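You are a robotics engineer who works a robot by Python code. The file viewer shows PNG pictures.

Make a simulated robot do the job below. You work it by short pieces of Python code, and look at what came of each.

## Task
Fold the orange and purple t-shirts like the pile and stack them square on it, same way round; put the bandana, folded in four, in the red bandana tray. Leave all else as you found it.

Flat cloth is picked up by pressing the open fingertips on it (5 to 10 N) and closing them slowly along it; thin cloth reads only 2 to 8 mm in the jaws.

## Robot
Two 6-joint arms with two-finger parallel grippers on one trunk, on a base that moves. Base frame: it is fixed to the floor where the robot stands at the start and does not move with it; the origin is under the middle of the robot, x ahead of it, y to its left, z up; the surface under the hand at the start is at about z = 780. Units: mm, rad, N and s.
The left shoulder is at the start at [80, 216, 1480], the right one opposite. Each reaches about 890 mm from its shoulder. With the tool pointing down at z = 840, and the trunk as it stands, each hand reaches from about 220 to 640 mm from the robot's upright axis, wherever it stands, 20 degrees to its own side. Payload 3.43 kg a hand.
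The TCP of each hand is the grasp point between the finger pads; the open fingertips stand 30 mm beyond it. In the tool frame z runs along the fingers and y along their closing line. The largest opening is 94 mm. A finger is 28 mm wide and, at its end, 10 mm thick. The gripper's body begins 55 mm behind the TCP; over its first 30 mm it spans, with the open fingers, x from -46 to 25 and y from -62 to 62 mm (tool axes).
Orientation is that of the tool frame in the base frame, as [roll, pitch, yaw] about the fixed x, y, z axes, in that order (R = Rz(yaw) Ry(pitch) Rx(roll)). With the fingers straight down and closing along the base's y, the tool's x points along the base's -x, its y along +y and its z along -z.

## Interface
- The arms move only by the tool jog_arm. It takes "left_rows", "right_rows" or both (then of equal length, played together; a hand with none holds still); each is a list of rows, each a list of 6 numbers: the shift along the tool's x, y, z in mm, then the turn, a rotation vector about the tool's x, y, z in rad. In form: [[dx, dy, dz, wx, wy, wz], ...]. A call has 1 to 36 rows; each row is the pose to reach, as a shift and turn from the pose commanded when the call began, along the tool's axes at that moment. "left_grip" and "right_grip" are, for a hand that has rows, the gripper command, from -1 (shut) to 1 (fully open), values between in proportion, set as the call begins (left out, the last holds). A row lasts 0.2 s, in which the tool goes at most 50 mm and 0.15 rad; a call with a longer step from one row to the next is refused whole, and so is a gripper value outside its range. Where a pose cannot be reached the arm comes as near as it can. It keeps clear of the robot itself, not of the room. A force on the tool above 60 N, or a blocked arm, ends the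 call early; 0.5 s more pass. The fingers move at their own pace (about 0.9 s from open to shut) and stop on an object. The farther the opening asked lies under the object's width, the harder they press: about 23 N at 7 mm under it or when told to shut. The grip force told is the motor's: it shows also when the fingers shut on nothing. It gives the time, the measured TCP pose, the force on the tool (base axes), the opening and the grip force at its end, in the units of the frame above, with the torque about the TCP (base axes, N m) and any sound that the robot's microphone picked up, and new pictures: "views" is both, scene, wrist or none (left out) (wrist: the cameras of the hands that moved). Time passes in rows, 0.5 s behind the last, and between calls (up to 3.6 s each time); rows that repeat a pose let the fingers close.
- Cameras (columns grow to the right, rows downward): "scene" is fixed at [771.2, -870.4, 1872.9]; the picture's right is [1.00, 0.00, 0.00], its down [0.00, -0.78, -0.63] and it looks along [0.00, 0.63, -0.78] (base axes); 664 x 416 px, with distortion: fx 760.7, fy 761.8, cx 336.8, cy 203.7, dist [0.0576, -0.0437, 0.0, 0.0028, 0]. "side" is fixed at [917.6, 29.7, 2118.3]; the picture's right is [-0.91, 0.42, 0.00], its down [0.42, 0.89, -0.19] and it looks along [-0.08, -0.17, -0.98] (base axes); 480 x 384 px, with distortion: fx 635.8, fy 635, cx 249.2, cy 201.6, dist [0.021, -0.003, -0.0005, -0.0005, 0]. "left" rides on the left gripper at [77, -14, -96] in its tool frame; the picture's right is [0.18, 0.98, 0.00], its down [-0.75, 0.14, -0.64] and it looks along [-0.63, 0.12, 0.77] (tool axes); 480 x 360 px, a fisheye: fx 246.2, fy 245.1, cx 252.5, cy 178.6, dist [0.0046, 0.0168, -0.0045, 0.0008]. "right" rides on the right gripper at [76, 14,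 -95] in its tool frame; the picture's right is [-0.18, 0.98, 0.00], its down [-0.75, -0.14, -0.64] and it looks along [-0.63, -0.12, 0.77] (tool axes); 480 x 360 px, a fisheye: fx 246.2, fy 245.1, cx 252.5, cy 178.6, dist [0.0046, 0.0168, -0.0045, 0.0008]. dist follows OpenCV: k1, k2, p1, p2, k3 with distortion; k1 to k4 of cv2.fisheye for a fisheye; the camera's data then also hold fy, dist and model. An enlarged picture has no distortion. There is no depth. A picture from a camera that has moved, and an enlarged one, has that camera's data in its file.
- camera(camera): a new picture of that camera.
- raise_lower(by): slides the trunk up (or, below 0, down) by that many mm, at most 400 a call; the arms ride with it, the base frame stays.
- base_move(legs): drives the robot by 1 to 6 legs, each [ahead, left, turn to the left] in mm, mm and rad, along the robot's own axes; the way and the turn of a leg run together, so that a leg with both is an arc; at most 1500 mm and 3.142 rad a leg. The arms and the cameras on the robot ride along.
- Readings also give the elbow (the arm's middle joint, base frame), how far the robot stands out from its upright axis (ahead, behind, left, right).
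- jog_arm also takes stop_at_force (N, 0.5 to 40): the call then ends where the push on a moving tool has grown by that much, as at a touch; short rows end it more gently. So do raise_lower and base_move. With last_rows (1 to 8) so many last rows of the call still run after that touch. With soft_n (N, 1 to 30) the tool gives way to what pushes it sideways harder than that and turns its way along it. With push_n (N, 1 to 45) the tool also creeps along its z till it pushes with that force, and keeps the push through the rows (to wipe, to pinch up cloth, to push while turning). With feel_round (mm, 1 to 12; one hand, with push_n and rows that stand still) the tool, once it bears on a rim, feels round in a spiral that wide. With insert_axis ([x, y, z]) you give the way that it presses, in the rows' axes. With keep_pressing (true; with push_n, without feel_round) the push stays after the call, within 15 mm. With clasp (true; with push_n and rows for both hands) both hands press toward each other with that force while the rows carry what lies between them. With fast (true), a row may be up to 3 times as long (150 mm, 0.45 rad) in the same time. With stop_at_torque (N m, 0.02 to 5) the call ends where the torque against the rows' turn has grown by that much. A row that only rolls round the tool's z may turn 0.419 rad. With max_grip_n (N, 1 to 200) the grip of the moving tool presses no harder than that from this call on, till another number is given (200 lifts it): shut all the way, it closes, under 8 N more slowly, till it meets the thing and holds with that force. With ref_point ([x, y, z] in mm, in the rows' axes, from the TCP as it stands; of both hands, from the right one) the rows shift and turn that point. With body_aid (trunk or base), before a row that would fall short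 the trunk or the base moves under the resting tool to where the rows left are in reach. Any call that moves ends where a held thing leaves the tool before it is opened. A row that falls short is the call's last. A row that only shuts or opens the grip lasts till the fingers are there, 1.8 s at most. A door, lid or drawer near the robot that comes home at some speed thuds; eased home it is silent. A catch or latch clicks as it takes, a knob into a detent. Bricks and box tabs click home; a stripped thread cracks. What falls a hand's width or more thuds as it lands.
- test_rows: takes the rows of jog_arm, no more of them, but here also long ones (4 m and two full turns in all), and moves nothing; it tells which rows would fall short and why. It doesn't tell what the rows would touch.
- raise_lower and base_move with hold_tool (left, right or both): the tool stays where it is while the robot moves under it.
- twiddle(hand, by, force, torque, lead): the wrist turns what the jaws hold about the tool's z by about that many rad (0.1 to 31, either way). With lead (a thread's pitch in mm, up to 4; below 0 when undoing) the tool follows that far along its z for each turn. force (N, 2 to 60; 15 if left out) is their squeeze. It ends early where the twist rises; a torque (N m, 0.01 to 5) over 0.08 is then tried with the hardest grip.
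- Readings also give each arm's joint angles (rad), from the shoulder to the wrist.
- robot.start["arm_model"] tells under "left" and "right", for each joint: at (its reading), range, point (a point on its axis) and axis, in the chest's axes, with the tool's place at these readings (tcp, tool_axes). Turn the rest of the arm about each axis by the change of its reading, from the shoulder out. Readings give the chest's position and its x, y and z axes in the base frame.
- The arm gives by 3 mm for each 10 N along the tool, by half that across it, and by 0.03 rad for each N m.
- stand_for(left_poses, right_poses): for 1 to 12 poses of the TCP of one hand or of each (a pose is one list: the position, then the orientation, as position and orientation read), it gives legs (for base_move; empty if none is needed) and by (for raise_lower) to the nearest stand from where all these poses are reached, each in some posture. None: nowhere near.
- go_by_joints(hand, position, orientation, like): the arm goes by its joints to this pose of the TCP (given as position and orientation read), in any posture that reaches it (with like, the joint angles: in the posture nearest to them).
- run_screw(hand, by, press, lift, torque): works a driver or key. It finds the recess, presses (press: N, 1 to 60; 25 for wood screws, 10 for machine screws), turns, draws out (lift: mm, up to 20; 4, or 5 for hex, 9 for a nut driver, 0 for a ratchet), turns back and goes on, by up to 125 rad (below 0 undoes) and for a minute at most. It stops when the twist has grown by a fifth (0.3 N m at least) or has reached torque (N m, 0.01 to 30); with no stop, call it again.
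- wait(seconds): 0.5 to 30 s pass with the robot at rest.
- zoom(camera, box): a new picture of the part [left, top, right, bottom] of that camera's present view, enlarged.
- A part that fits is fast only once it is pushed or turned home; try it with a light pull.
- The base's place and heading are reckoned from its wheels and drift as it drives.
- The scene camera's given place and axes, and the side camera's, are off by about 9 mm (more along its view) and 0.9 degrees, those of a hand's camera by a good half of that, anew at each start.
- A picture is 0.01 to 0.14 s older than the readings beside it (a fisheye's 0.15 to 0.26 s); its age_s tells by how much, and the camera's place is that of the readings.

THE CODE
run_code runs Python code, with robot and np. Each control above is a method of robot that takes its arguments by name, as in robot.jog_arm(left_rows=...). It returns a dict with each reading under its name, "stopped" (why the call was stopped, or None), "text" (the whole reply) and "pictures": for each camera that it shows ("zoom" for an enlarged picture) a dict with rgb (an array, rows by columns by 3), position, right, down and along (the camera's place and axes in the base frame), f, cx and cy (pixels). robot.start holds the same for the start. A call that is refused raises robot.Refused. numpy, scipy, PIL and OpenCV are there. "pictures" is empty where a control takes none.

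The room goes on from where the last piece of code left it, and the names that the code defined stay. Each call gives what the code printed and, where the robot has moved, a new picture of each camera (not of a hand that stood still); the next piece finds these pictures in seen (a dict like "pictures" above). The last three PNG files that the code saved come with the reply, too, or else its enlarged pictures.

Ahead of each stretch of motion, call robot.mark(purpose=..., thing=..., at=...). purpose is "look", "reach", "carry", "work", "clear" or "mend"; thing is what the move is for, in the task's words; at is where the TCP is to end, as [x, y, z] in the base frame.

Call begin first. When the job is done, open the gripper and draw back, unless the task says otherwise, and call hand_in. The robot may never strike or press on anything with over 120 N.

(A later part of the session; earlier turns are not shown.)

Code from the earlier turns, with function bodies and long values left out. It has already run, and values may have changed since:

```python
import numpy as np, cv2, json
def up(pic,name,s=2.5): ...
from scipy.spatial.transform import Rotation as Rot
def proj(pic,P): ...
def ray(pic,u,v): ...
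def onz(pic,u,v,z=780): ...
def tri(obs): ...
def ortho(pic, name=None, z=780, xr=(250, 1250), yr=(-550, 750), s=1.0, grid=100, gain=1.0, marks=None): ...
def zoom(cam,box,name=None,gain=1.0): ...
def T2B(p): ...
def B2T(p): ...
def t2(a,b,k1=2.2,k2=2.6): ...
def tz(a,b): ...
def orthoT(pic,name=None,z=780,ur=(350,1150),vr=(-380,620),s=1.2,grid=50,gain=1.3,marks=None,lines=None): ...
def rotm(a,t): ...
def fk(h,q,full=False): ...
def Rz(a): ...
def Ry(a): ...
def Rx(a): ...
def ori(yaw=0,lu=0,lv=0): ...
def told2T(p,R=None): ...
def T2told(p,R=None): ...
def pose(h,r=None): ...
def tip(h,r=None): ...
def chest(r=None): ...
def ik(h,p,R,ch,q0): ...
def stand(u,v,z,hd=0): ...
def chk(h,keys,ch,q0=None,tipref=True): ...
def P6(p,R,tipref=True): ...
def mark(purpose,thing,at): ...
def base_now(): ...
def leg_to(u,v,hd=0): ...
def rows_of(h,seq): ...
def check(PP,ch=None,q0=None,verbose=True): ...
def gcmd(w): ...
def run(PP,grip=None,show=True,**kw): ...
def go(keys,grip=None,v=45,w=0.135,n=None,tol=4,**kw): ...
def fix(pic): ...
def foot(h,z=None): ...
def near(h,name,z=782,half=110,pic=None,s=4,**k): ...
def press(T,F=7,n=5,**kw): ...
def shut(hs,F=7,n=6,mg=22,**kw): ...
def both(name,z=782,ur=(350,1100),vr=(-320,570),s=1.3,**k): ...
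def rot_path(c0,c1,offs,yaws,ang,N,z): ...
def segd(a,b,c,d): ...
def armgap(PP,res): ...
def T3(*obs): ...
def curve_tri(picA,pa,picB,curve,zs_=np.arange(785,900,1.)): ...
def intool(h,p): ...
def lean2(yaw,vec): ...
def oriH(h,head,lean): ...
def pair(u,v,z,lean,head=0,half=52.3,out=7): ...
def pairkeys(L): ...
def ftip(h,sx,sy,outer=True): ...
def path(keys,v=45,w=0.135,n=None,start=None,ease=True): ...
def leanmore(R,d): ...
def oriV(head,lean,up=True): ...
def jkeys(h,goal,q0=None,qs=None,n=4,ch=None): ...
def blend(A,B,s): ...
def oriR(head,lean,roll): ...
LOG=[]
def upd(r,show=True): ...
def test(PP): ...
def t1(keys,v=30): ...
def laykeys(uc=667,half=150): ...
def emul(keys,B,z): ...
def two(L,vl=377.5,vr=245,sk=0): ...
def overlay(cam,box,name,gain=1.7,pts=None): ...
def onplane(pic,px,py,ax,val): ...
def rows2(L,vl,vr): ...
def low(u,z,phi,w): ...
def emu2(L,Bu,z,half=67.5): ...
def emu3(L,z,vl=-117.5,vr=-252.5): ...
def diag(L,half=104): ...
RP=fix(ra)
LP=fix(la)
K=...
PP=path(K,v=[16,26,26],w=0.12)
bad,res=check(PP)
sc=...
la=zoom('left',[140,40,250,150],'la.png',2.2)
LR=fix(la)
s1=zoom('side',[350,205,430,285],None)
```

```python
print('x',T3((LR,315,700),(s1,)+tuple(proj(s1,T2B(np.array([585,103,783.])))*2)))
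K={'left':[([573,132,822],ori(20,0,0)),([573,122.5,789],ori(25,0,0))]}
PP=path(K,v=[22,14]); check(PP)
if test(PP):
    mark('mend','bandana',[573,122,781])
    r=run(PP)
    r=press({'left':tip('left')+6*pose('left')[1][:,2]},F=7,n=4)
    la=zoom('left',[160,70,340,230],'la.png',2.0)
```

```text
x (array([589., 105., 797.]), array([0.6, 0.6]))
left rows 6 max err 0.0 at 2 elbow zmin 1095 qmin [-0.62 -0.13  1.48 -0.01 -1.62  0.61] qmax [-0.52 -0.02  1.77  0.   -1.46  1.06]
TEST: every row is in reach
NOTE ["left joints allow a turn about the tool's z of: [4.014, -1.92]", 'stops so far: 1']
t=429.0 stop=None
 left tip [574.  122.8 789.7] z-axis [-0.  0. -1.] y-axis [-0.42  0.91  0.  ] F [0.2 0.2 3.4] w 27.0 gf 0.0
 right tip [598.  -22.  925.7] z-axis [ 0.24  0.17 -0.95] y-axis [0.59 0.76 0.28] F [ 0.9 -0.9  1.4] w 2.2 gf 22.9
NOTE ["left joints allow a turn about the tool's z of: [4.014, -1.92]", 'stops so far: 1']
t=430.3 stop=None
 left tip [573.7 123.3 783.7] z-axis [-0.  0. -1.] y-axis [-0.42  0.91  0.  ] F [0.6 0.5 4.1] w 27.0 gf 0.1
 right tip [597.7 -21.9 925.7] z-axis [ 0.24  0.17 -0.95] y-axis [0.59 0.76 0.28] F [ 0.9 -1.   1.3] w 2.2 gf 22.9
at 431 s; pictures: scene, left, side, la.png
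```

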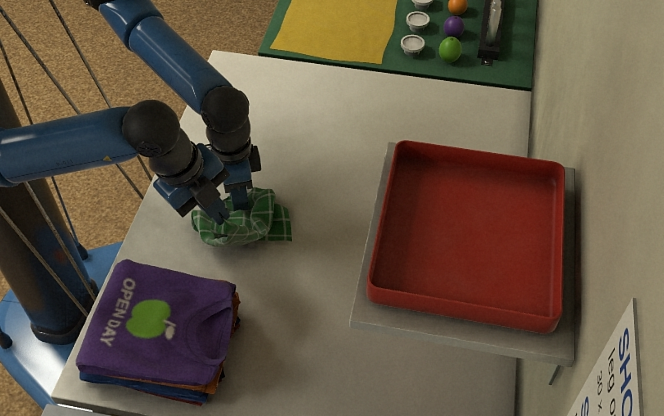

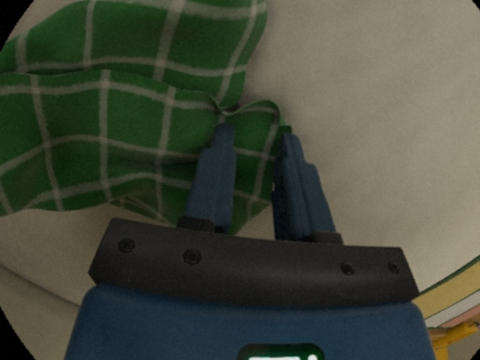

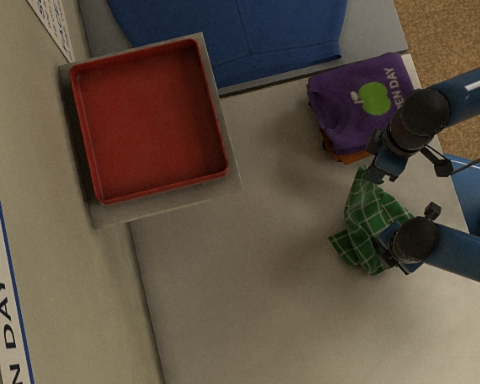

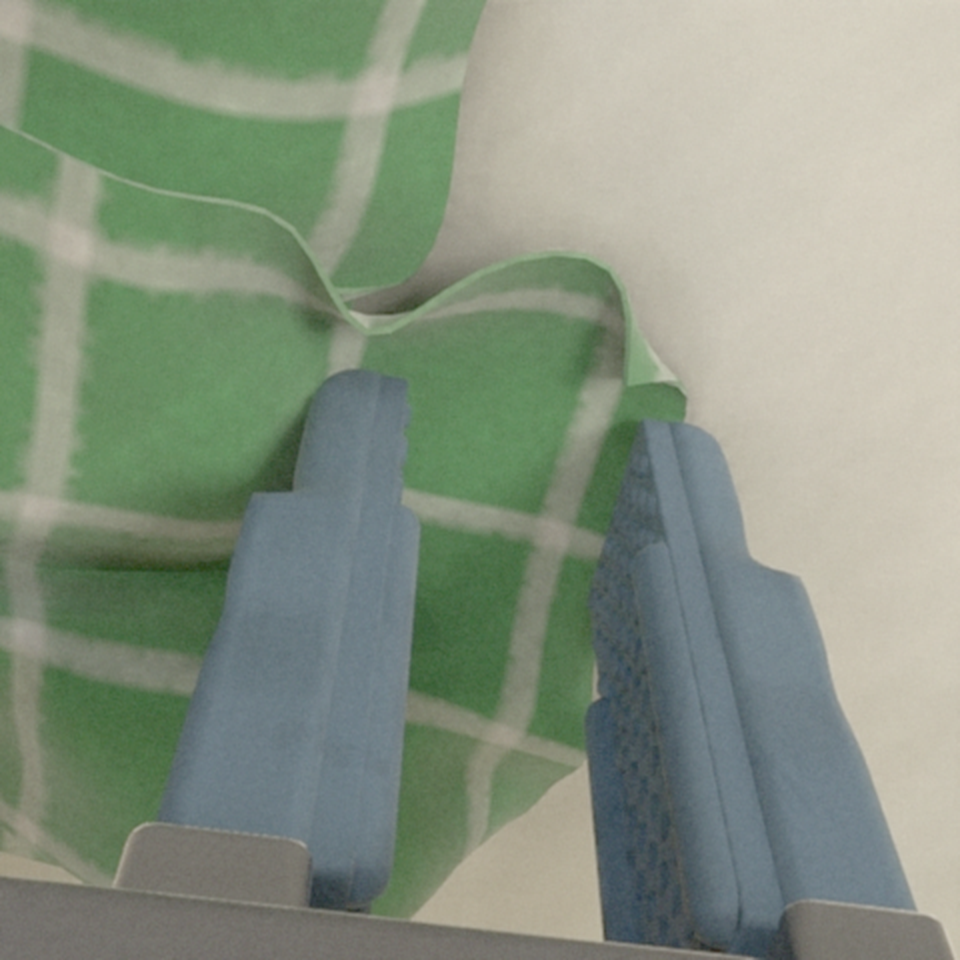

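```python
R=ori(25,3.3*np.cos(np.radians(115)),3.3*np.sin(np.radians(115))); t=tip('left')-np.array([0,0,0.5])
mark('mend','bandana',[573,122,782])
r=run({'left':[(t-30*R[:,2],R)]*3},push_n=8)
r=shut(['left'],F=8,n=6)
la=zoom('left',[160,70,340,230],'la.png',2.0); sc=zoom('scene',[200,170,280,230],'sc.png',1.8)
```

```text
NOTE ["left joints allow a turn about the tool's z of: [4.014, -1.92]", 'stops so far: 1']
t=431.3 stop=None
 left tip [573.6 122.6 782.7] z-axis [ 0.03 -0.06 -1.  ] y-axis [-0.42  0.9  -0.06] F [1.2 0.  7.3] w 27.0 gf 0.1
 right tip [597.3 -21.9 925.9] z-axis [ 0.24  0.17 -0.95] y-axis [0.59 0.76 0.28] F [ 0.4 -0.2  1.2] w 2.2 gf 22.4
NOTE ["left joints allow a turn about the tool's z of: [4.014, -1.92]", 'stops so far: 1']
t=437.5 stop=None
 left tip [573.7 122.8 782. ] z-axis [ 0.03 -0.06 -1.  ] y-axis [-0.42  0.9  -0.06] F [ 0.2 -0.1  6.7] w 1.8 gf 6.2
 right tip [597.2 -21.9 925.9] z-axis [ 0.24  0.17 -0.95] y-axis [0.59 0.76 0.28] F [0.6 0.  1.2] w 2.2 gf 23.0
at 438 s; pictures: scene, left, side, la.png, sc.png
```

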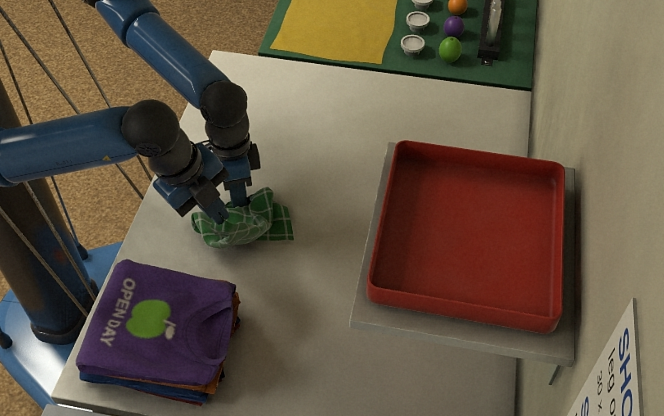

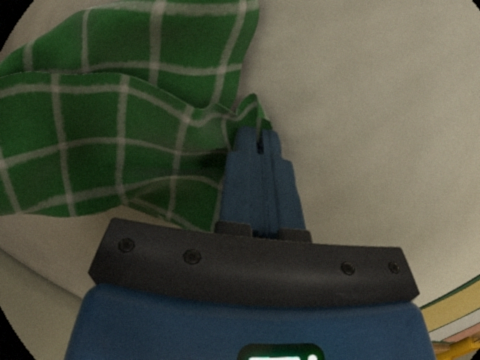

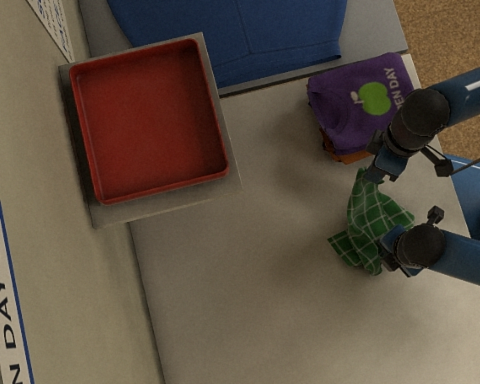

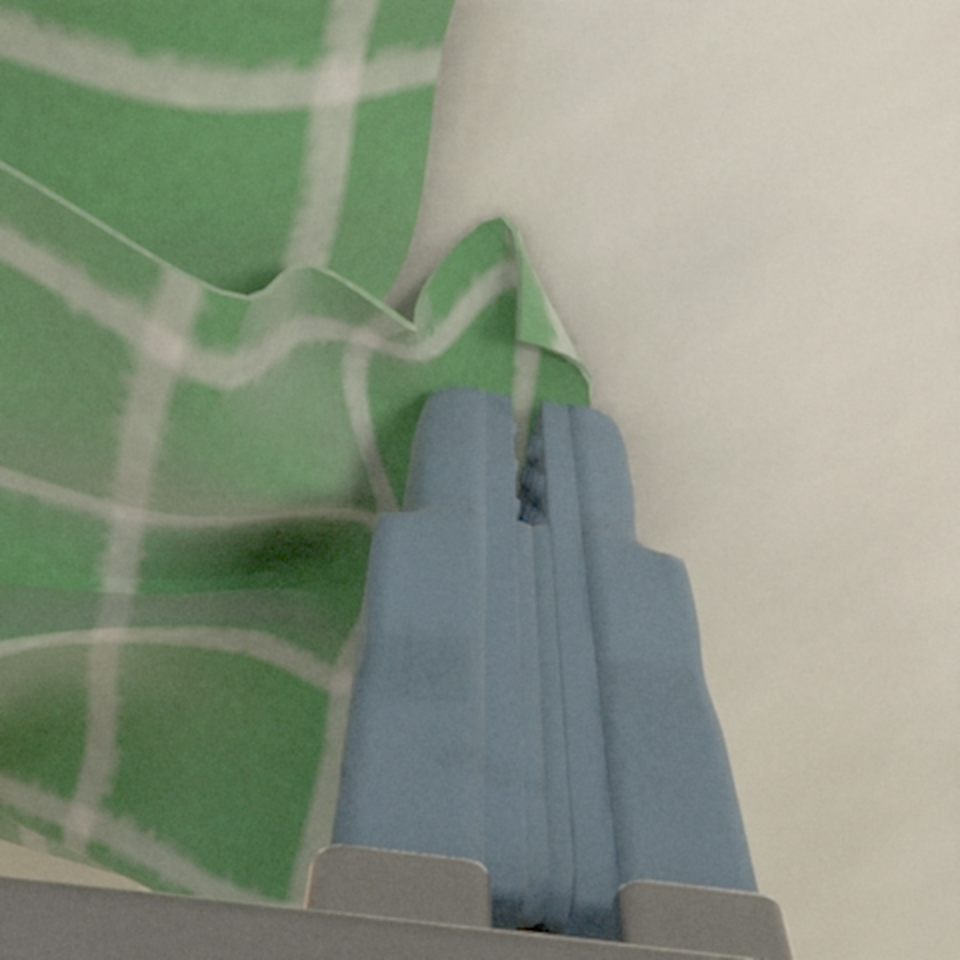

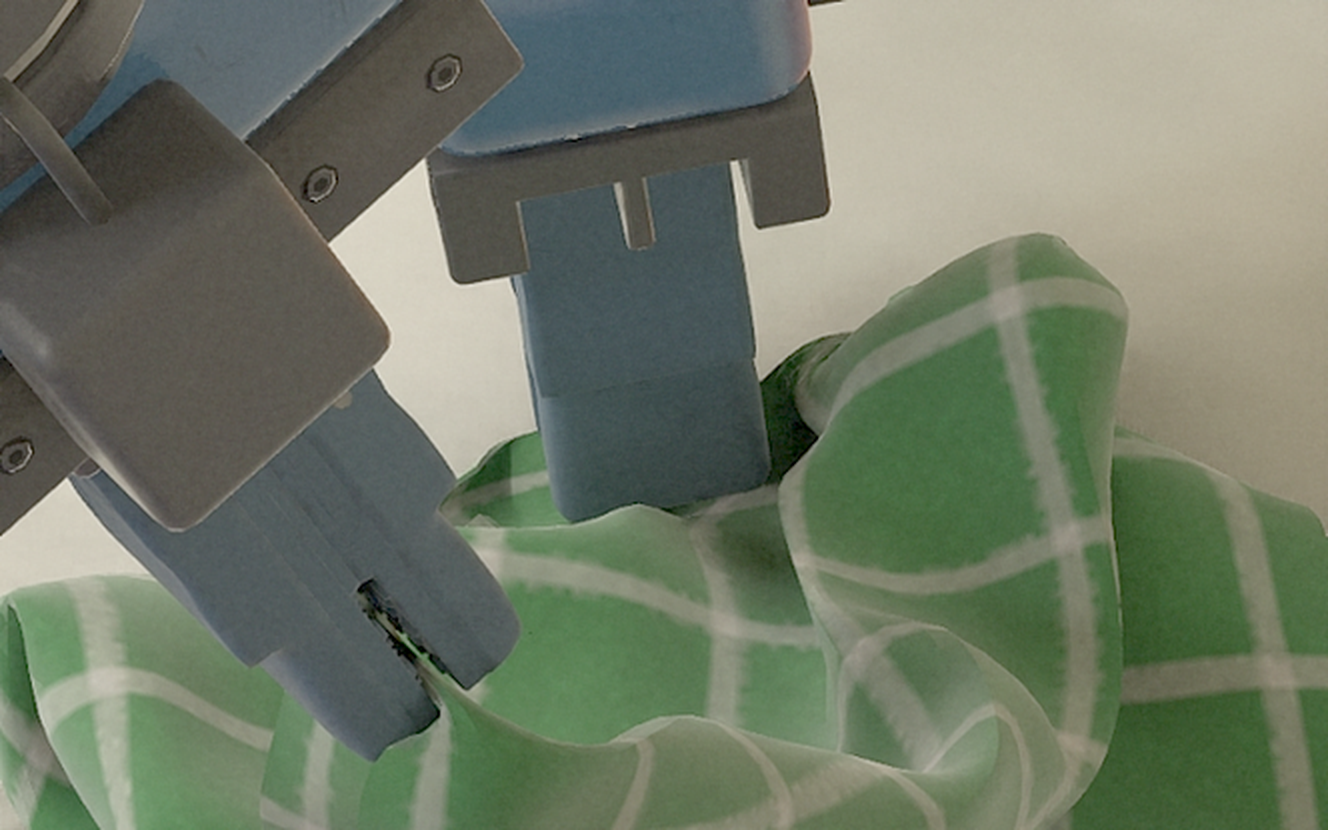

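```python
r=robot.camera(camera='left'); print(r['text'][:900])
la=zoom('left',[225,100,295,170],'la.png',2.4)
ra=zoom('right',[215,100,285,170],'ra.png',2.4)
for l in LOG[-3:]: print(str(l)[:600])
```

```text
taken
time_s: 430.3
left_position: [575.2, 17.6, 813.7]
left_orientation: [3.138, 0.0, -2.883]
left_ft_force: [0.7, 0.4, 4.1]
left_mean force: [0.39, 0.33, 3.7]
left_wrist_torque: [-0.09, -0.15, 0.09]
left_gripper_width: 27.0
left_finger_force: 0.1
left_joint angles: [-0.614, -0.016, 0.0, 1.457, -0.002, -1.445, 1.065]
left_elbow: [361.0, 240.9, 1096.0]
right_position: [564.7, -133.1, 954.3]
right_orientation: [2.852, 0.087, 2.278]
right_ft_force: [0.7, -1.1, 1.3]
right_mean force: [0.72, -1.03, 1.39]
right_wrist_torque: [0.0, 0.34, 0.13]
right_gripper_width: 2.2
right_finger_force: 22.9
right_joint 
time_s: 431.3
left_position: [574.5, 18.9, 812.6]
left_orientation: [-3.08, 0.0, -2.883]
left_ft_force: [1.2, -0.2, 7.3]
left_mean force: [1.66, -0.56, 5.66]
left_wrist_torque: [0.23, -0.03, -0.08]
left_gripper_width: 27.0
left_finger_force: 0.1
left_joint angles: [-0.592, -0.049, 0.0, 1.489, 0.033, -1.386, 1.038]
left_elbow: [352.0, 250.0, 1096.0]
right_position: [564.3, -133.0, 954.5]
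right_orientation: [2.852, 0.087, 2.278]
right_ft_force: [0.4, -0.3, 1.2]
right_mean force: [0.47, -0.35, 1.2]
right_wrist_torque: [-0.11, 0.32, 0.08]
right_gripper_width: 2.2
right_finger_force: 22.4
right_joi
time_s: 437.5
left_position: [574.6, 19.1, 811.9]
left_orientation: [-3.077, -0.002, -2.882]
left_ft_force: [0.2, -0.1, 6.7]
left_mean force: [0.09, 0.17, 8.03]
left_wrist_torque: [0.12, -0.08, 0.04]
left_gripper_width: 1.8
left_finger_force: 6.2
left_joint angles: [-0.59, -0.051, 0.0, 1.487, 0.035, -1.381, 1.037]
left_elbow: [352.0, 250.0, 1096.0]
right_position: [564.2, -133.0, 954.5]
right_orientation: [2.852, 0.087, 2.278]
right_ft_force: [0.6, -0.1, 1.2]
right_mean force: [0.44, -0.04, 1.13]
right_wrist_torque: [-0.15, 0.34, 0.08]
right_gripper_width: 2.2
right_finger_force: 23.0
right_jo
at 438 s; pictures: la.png, ra.png
```

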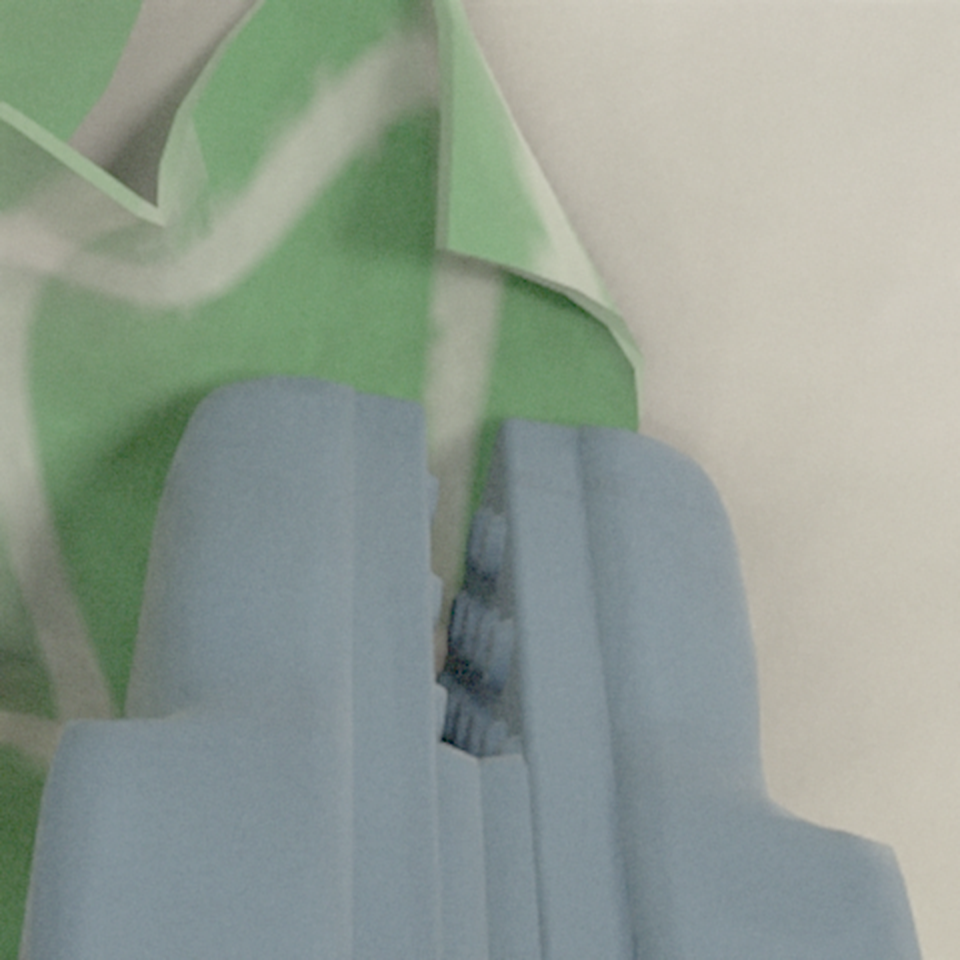

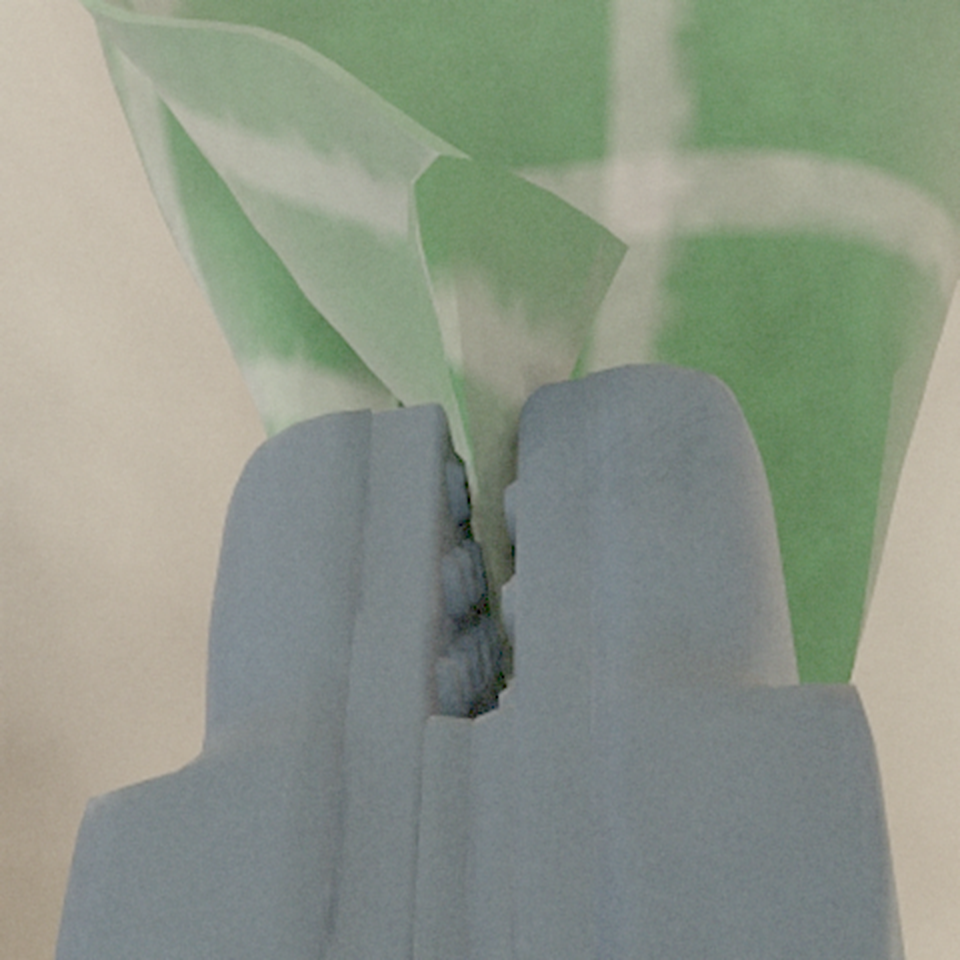

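```python
R1=pose('left')[1]; t=tip('left'); R=ori(25,0,0)
mark('mend','bandana',[573,122,782])
Rm=Rot.from_matrix(R1)
seq=[(t-30*R1[:,2],R1)]*3+[(t+[0.5,-1,-0.3]-30*R[:,2],R)]*3
r=run({'left':seq},grip={'left':27},push_n=8,max_grip_n=200)
la=zoom('left',[160,70,340,230],'la.png',2.0)
```

```text
NOTE ["left joints allow a turn about the tool's z of: [4.014, -1.92]", 'stops so far: 1']
t=439.8 stop=None
 left tip [574.6 121.4 781.6] z-axis [ 0. -0. -1.] y-axis [-0.42  0.91 -0.  ] F [0.6 0.5 6.8] w 26.6 gf 0.1
 right tip [597.2 -21.8 926.1] z-axis [ 0.24  0.17 -0.95] y-axis [0.59 0.76 0.28] F [1.  0.6 1.3] w 2.2 gf 23.1
at 440 s; pictures: scene, left, side, la.png
```

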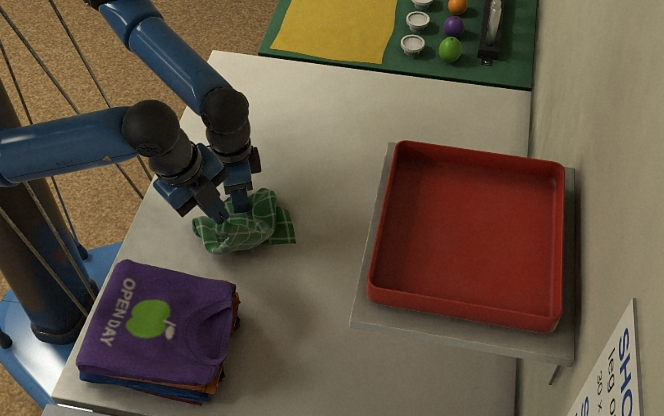

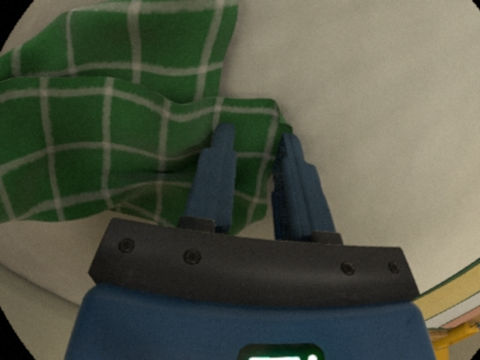

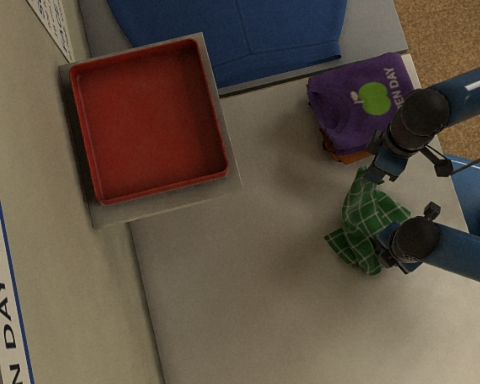

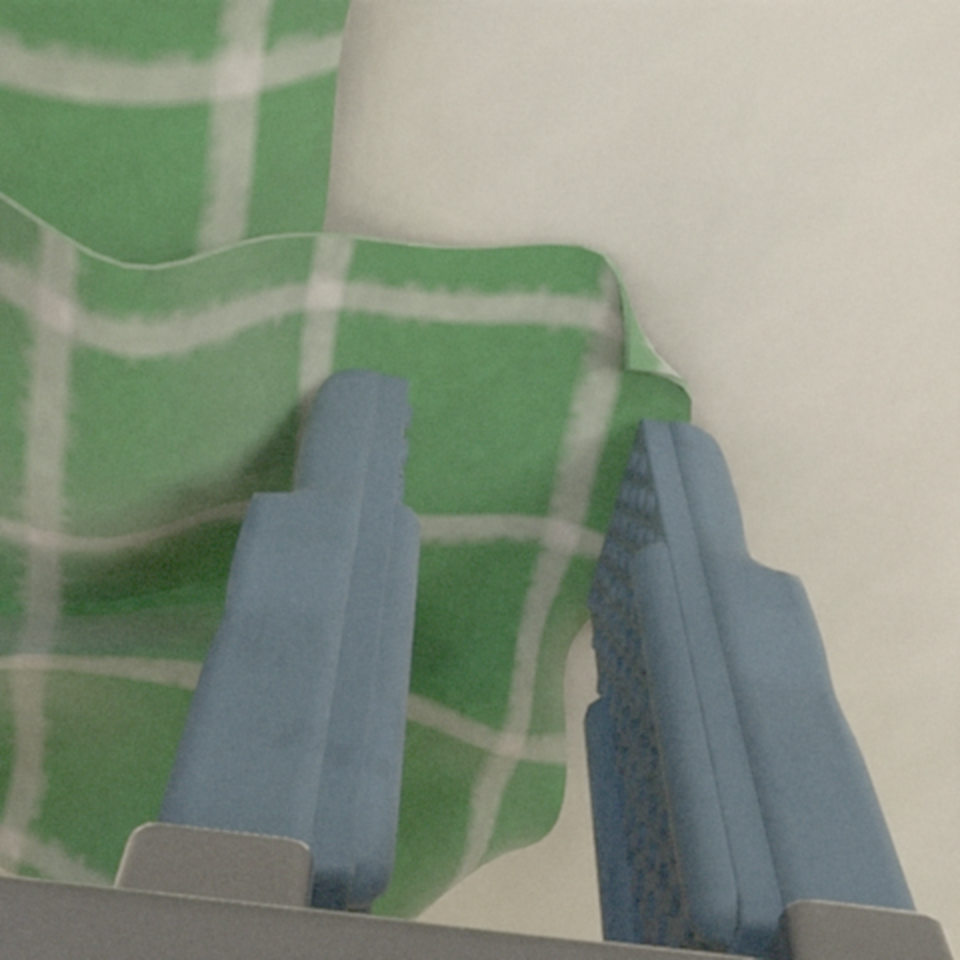

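```python
r=shut(['left'],F=8,n=7)
la=zoom('left',[200,80,320,190],'la.png',2.3)
```

```text
NOTE ["left joints allow a turn about the tool's z of: [4.014, -1.92]", 'stops so far: 1']
t=446.3 stop=None
 left tip [574.3 121.1 781.6] z-axis [ 0.    0.01 -1.  ] y-axis [-0.42  0.91  0.  ] F [1.9 0.8 8.1] w 1.8 gf 7.7
 right tip [597.5 -21.9 925.9] z-axis [ 0.24  0.17 -0.95] y-axis [0.59 0.76 0.28] F [1.2 0.6 1.2] w 2.2 gf 22.6
at 446 s; pictures: scene, left, side, la.png
```

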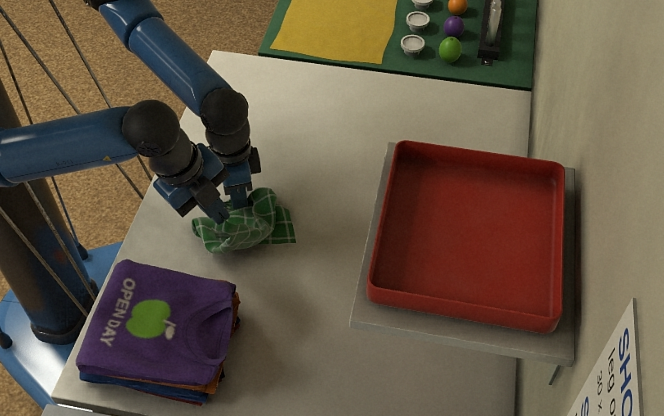

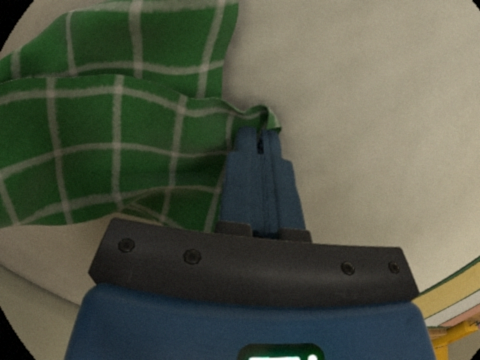

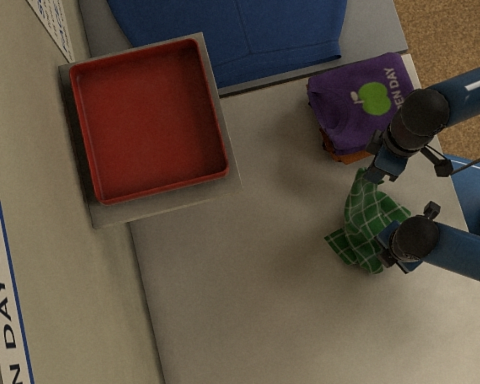

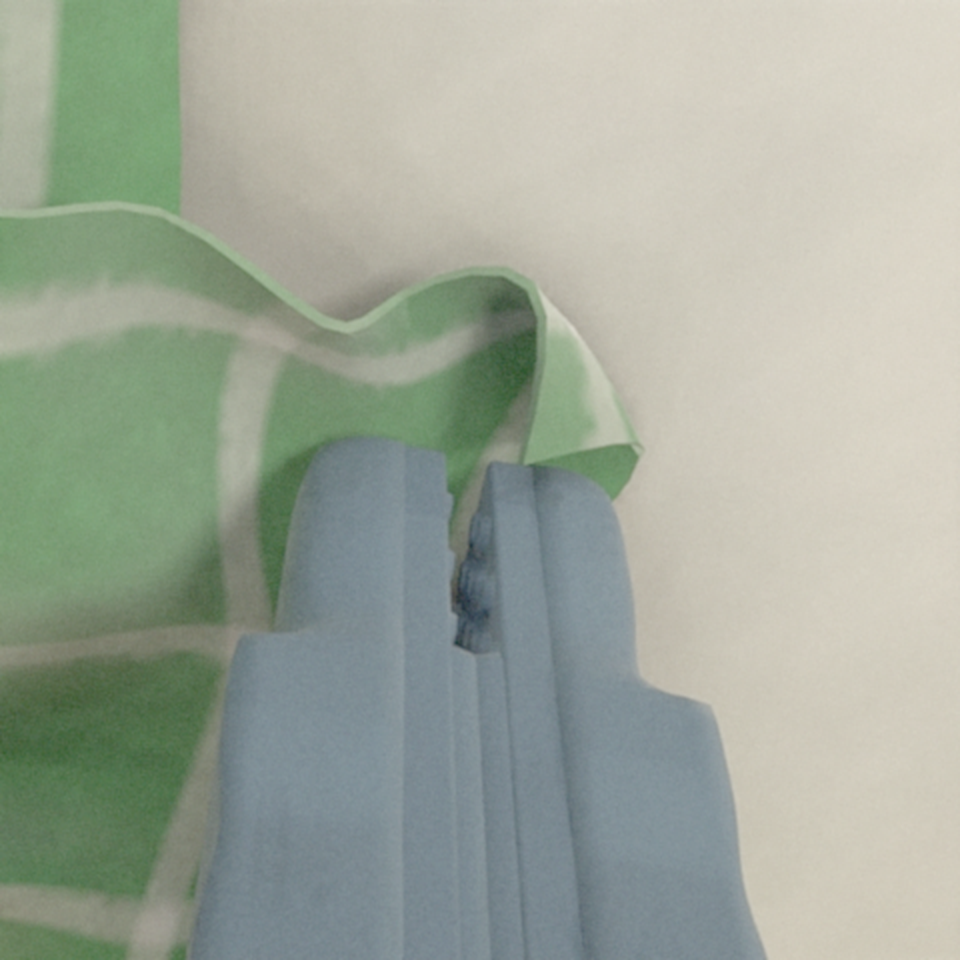

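```python
t=tip('left'); tr=tip('right')
K={'left':[(t+[0,1,14],ori(25,0,0)),([560,175,850],ori(15,-14,6)),([555,225,890],oriR(-8,45,0)),([590,215,915],oriR(-22,72,0))],
   'right':[(tr+[0,0,1],pose('right')[1]),([615,10,975],ori(-42,-20,-10)),([660,90,1070],ori(-52,-33,-10)),([695,150,1130],ori(-58,-42,-10))]}
PP=path(K,v=[9,26,30,26],w=0.135); bad,res=check(PP)
if test(PP) and bad<2:
    mark('mend','bandana',[590,215,915])
    r=run(PP,grip={'left':36},max_grip_n=200)
    r=upd(robot.wait(seconds=1.0),False) if False else r
    la=zoom('left',[110,0,400,260],'la.png',2.0); LQ=fix(la); sc=zoom('scene',[200,30,400,230],'sc.png',1.8); s1=zoom('side',[300,220,460,350],'s1.png',1.9)
```

```text
left rows 15 max err 0.0 at 3 elbow zmin 1095 qmin [-0.68 -0.69  1.46 -1.27 -1.48  0.7 ] qmax [-0.26 -0.01  2.06  0.    0.14  1.27]
right rows 15 max err 0.0 at 5 elbow zmin 1095 qmin [-0.74 -0.28  2.12 -0.33 -1.67  0.87] qmax [-0.2   0.12  2.3   0.12 -1.57  1.59]
min wrist dist 222, tcp dist 198
TEST: every row is in reach
NOTE ["left joints allow a turn about the tool's z of: [4.014, -2.269]", "right joints allow a turn about the tool's z of: [1.396, -4.538]", 'stops so far: 1']
t=449.7 stop=None
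 left tip [590.6 216.4 912.6] z-axis [ 0.88 -0.36 -0.31] y-axis [ 0.37  0.93 -0.  ] F [ 1.6 -3.9 -0.8] w 36.0 gf 0.1
 right tip [ 694.7  151.  1129.8] z-axis [ 0.66  0.16 -0.73] y-axis [0.6  0.47 0.65] F [ 1.7 -0.2  1.5] w 2.2 gf 23.5
at 452 s; pictures: scene, right, left, side, la.png, sc.png, s1.png
```

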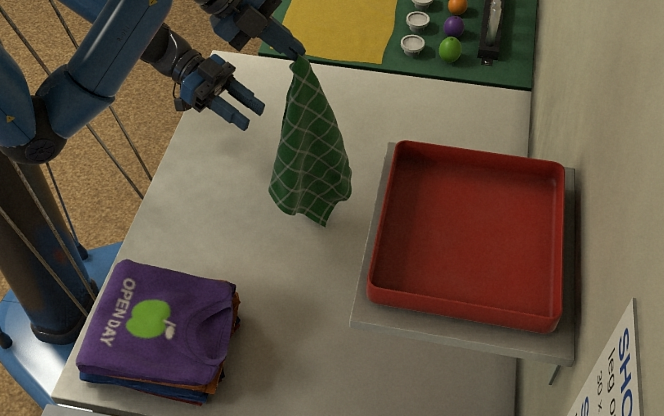

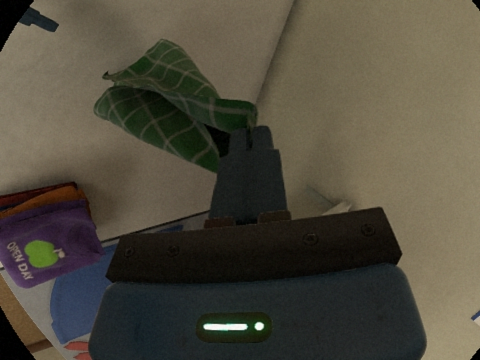

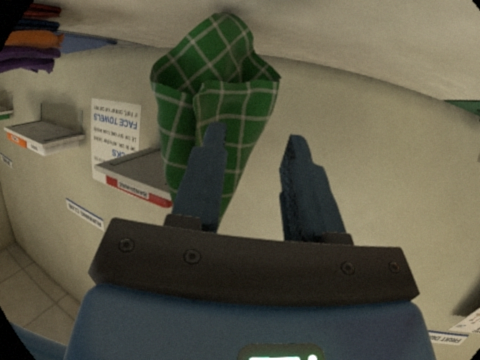

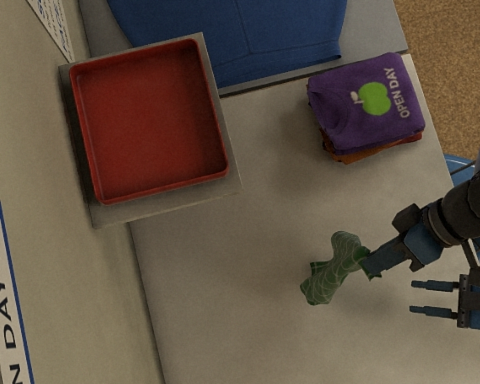

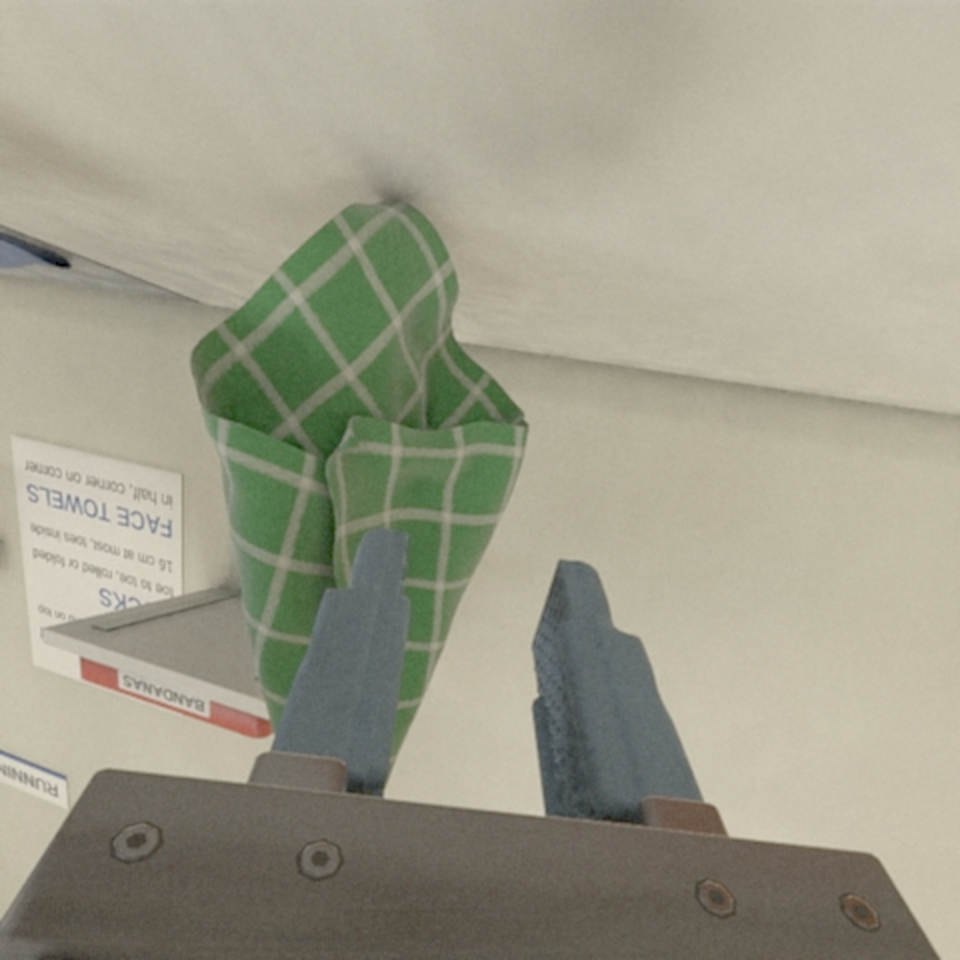

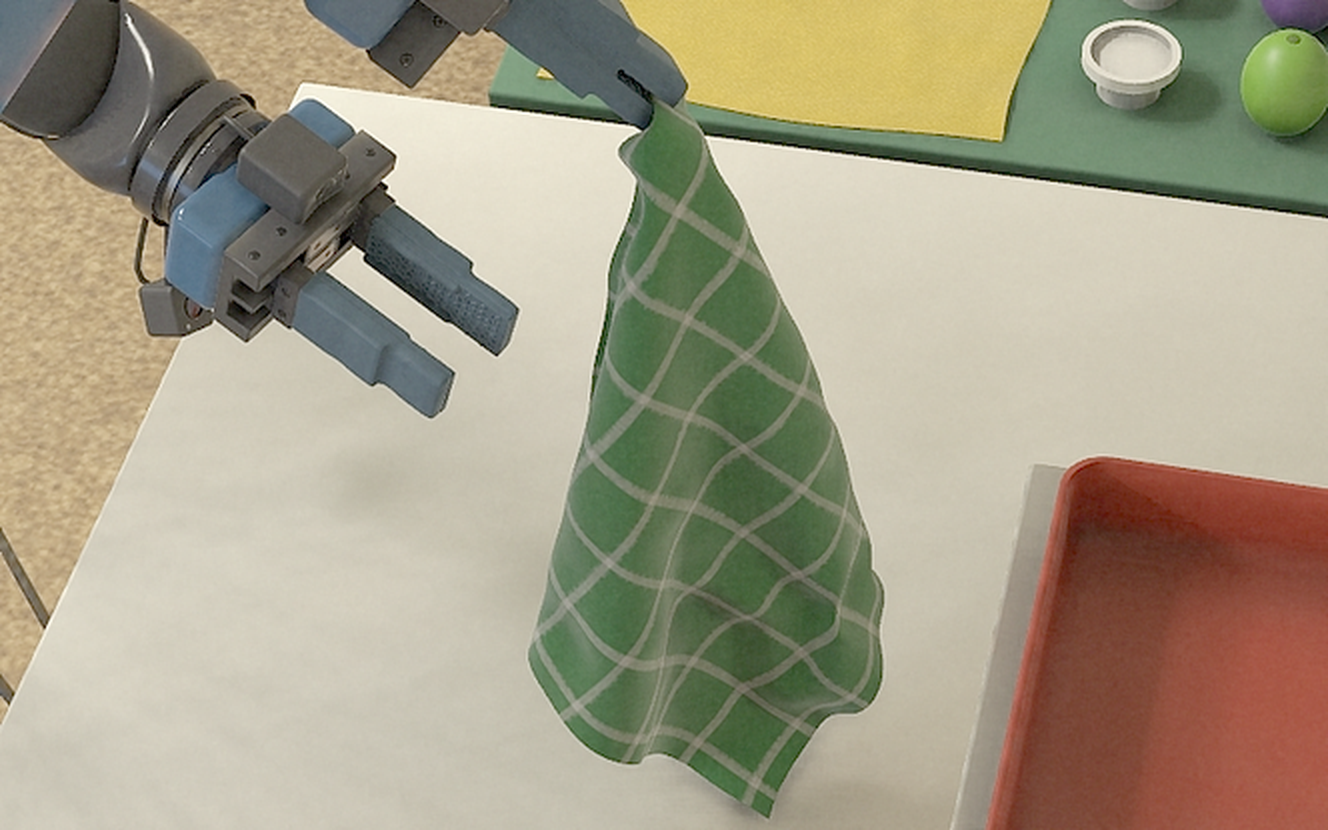

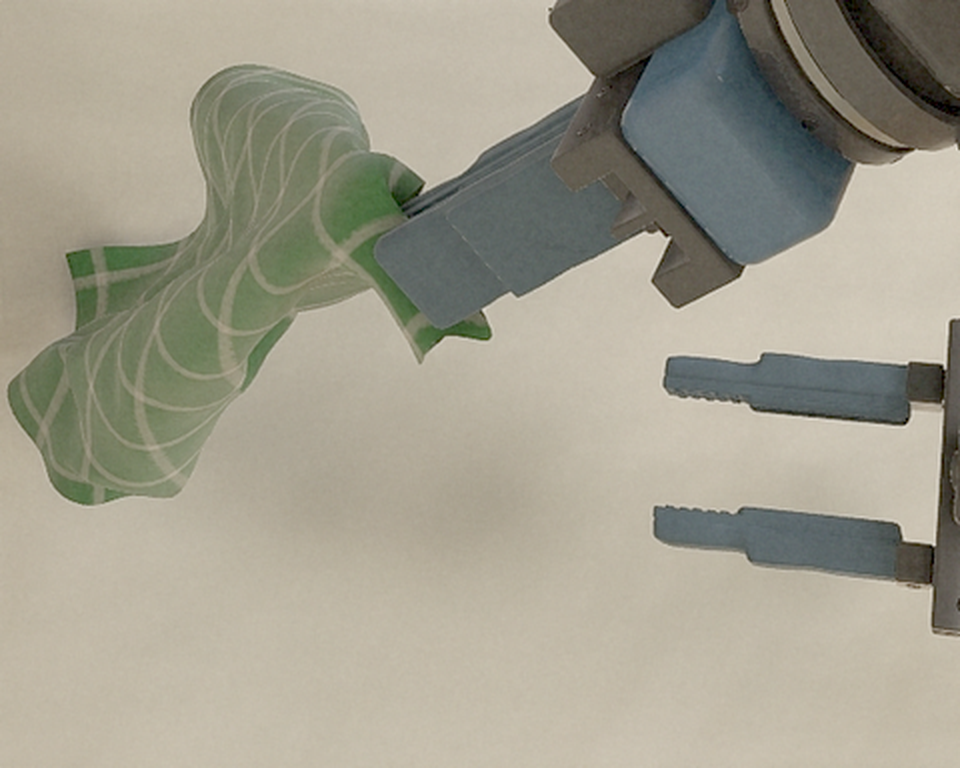

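```python
ra=zoom('right',[85,30,215,160],'ra.png',2.3); RS=fix(ra)
la=zoom('left',[145,45,285,165],'la.png',2.2); LS=fix(la)
print(B2T(RS['position']).round(),B2T(LS['position']).round())
```

```text
[ 585.  202. 1214.] [451. 257. 879.]
at 452 s; pictures: ra.png, la.png
```

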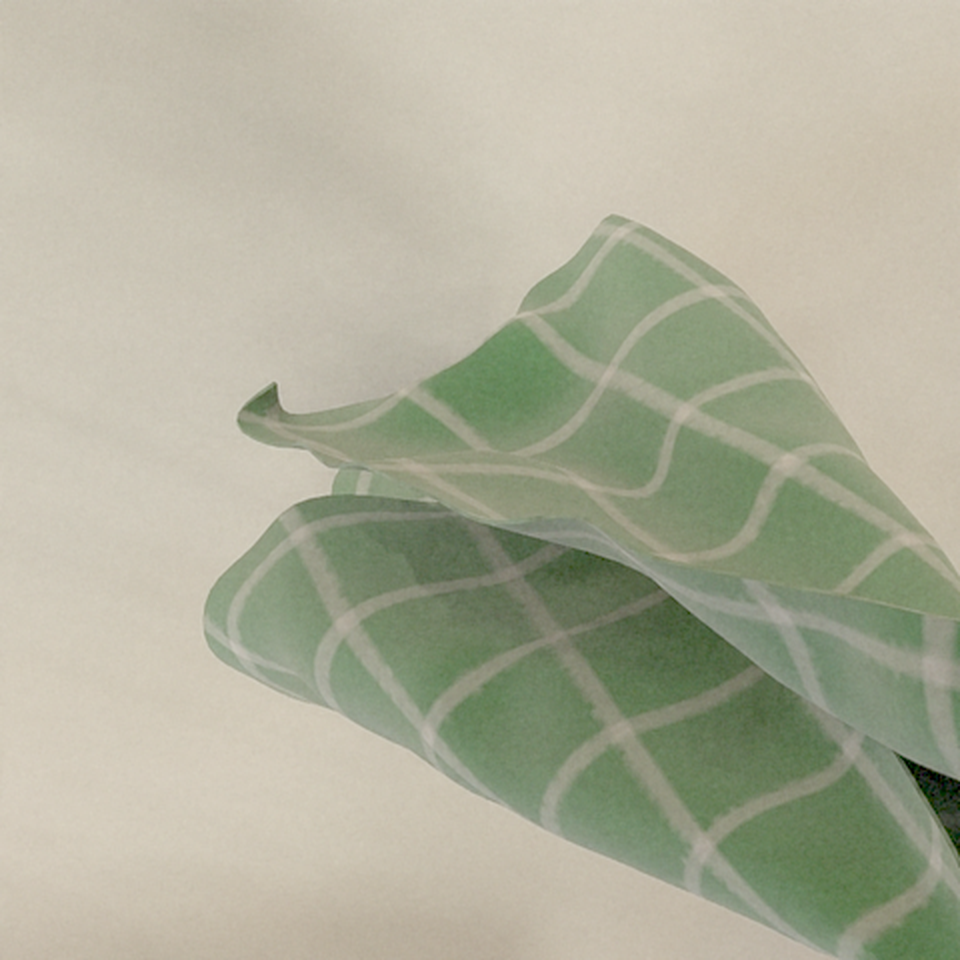

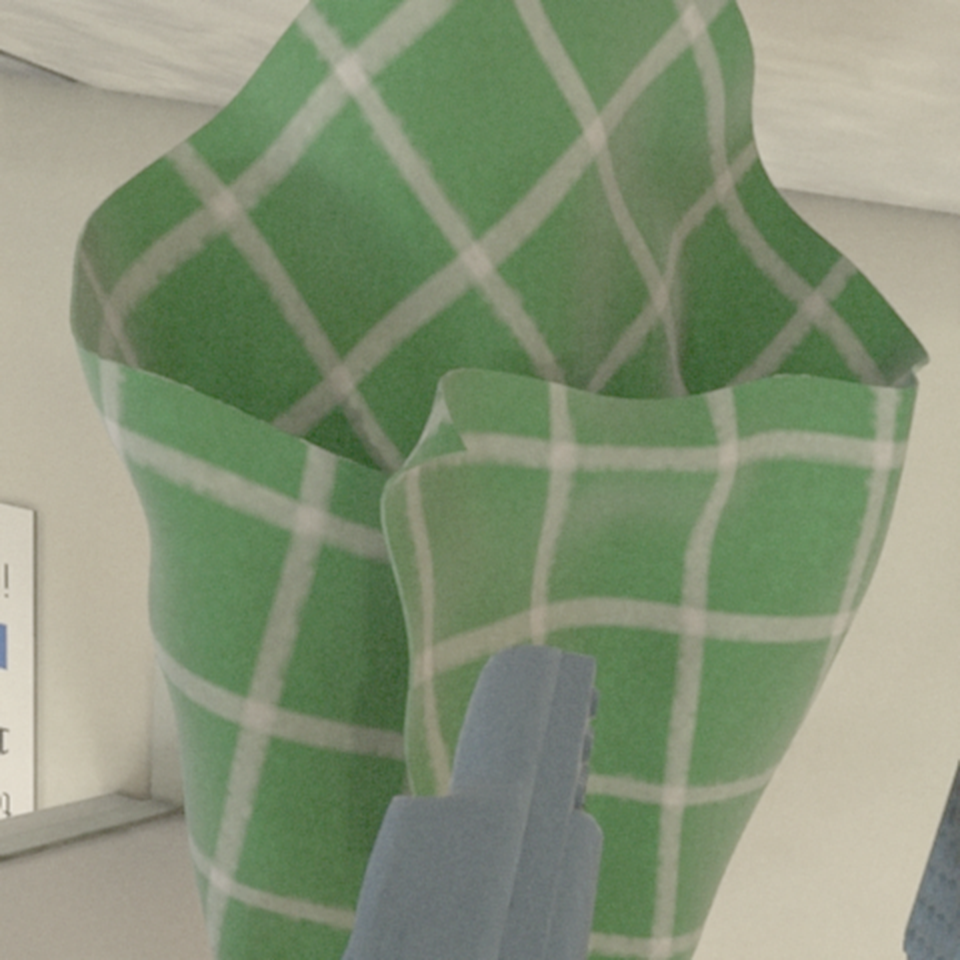

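```python
for nm,a,b in [('A tip',(274,383),(466,450)),('A knee',(237,420),(385,490)),('AD cross1',(415,397),(562,455)),('AD edge1',(404,390),(556,383)),('AD cross2',(533,318),(727,455)),('AD cross3',(622,232),(884,450)),('AB cross1',(352,455),(428,665)),('c11',(490,452),(541,620)),
 ('C edge1',(285,512),(322,450)),('C cross1',(302,535),(310,520)),('C cross 1,2',(345,622),(258,718)),('C cross2',(232,640),(115,440))]:
    print(nm,T3((RS,*a),(LS,*b)))
print('B',T3((s1,420,362),(sc,655,130)))
```

```text
A tip (array([670., 138., 891.]), array([0.7, 0.7]))
A knee (array([661., 130., 899.]), array([1.5, 1.5]))
AD cross1 (array([697., 141., 890.]), array([0.1, 0.1]))
AD edge1 (array([698., 139., 879.]), array([1., 1.]))
AD cross2 (array([723., 162., 885.]), array([0.1, 0.1]))
AD cross3 (array([745., 185., 879.]), array([1.1, 1.1]))
AB cross1 (array([673., 134., 927.]), array([1.3, 1.3]))
c11 (array([702., 138., 920.]), array([0.2, 0.2]))
C edge1 (array([670., 112., 896.]), array([1.4, 1.4]))
C cross1 (array([670., 111., 907.]), array([1.5, 1.5]))
C cross 1,2 (array([667., 105., 942.]), array([1.5, 1.5]))
C cross2 (array([657.,  84., 900.]), array([2.8, 2.8]))
B (array([ 691.,  174., 1091.]), array([0.8, 0.8]))
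at 452 s; pictures: none, as the robot has not moved
```

```python
K={'left':[([615,160,915],oriR(-5,76,0)),([648,137,910],oriR(10,78,0))]}
PP=path(K,v=[24,14],w=0.11); bad,res=check(PP); print(res['left'][1][-1].round(),res['left'][2][-1].round())
print(emul({'left':[([648,137,910],oriR(10,78,0)),([686,144,902],oriR(10,78,0))]},base_now()[:2],chest()[0][2]))
if test(PP) and bad<2:
    mark('reach','bandana',[648,137,910])
    r=run(PP,grip={'left':26})
    la=zoom('left',[175,50,335,210],'la.png',2.2); LT=fix(la); ra=zoom('right',[60,30,190,160],'ra.png',2.3); RT_=fix(ra)
    s1=zoom('side',[330,250,410,314],'s1.png',1.9)
```

```text
left rows 8 max err 0.0 at 6 elbow zmin 1096 qmin [-1.06 -0.62  1.43  0.93  0.17 -1.32] qmax [-0.46 -0.19  1.79  1.67  1.2  -0.88]
[422.  97. 959.] [ 283.  350. 1096.]
left hand would fall short: row 1, 2 (row 1: the arm can't take that pose from this posture; short by 108.0 mm and 0.541 rad; another posture of the arm reaches the last pose; with body_aid the robot looks for a place from which the rows are in reach)
TEST: left hand would fall short: row 1, 2, 3, 4, 5, 6, 7, 8 (row 1: the arm can't take that pose from this posture; short by 10.0 mm and 0.035 rad; another posture of the arm reaches the last pose; with body_aid the robot looks for a place from which the rows are in reach)
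at 452 s; pictures: scene, side
```

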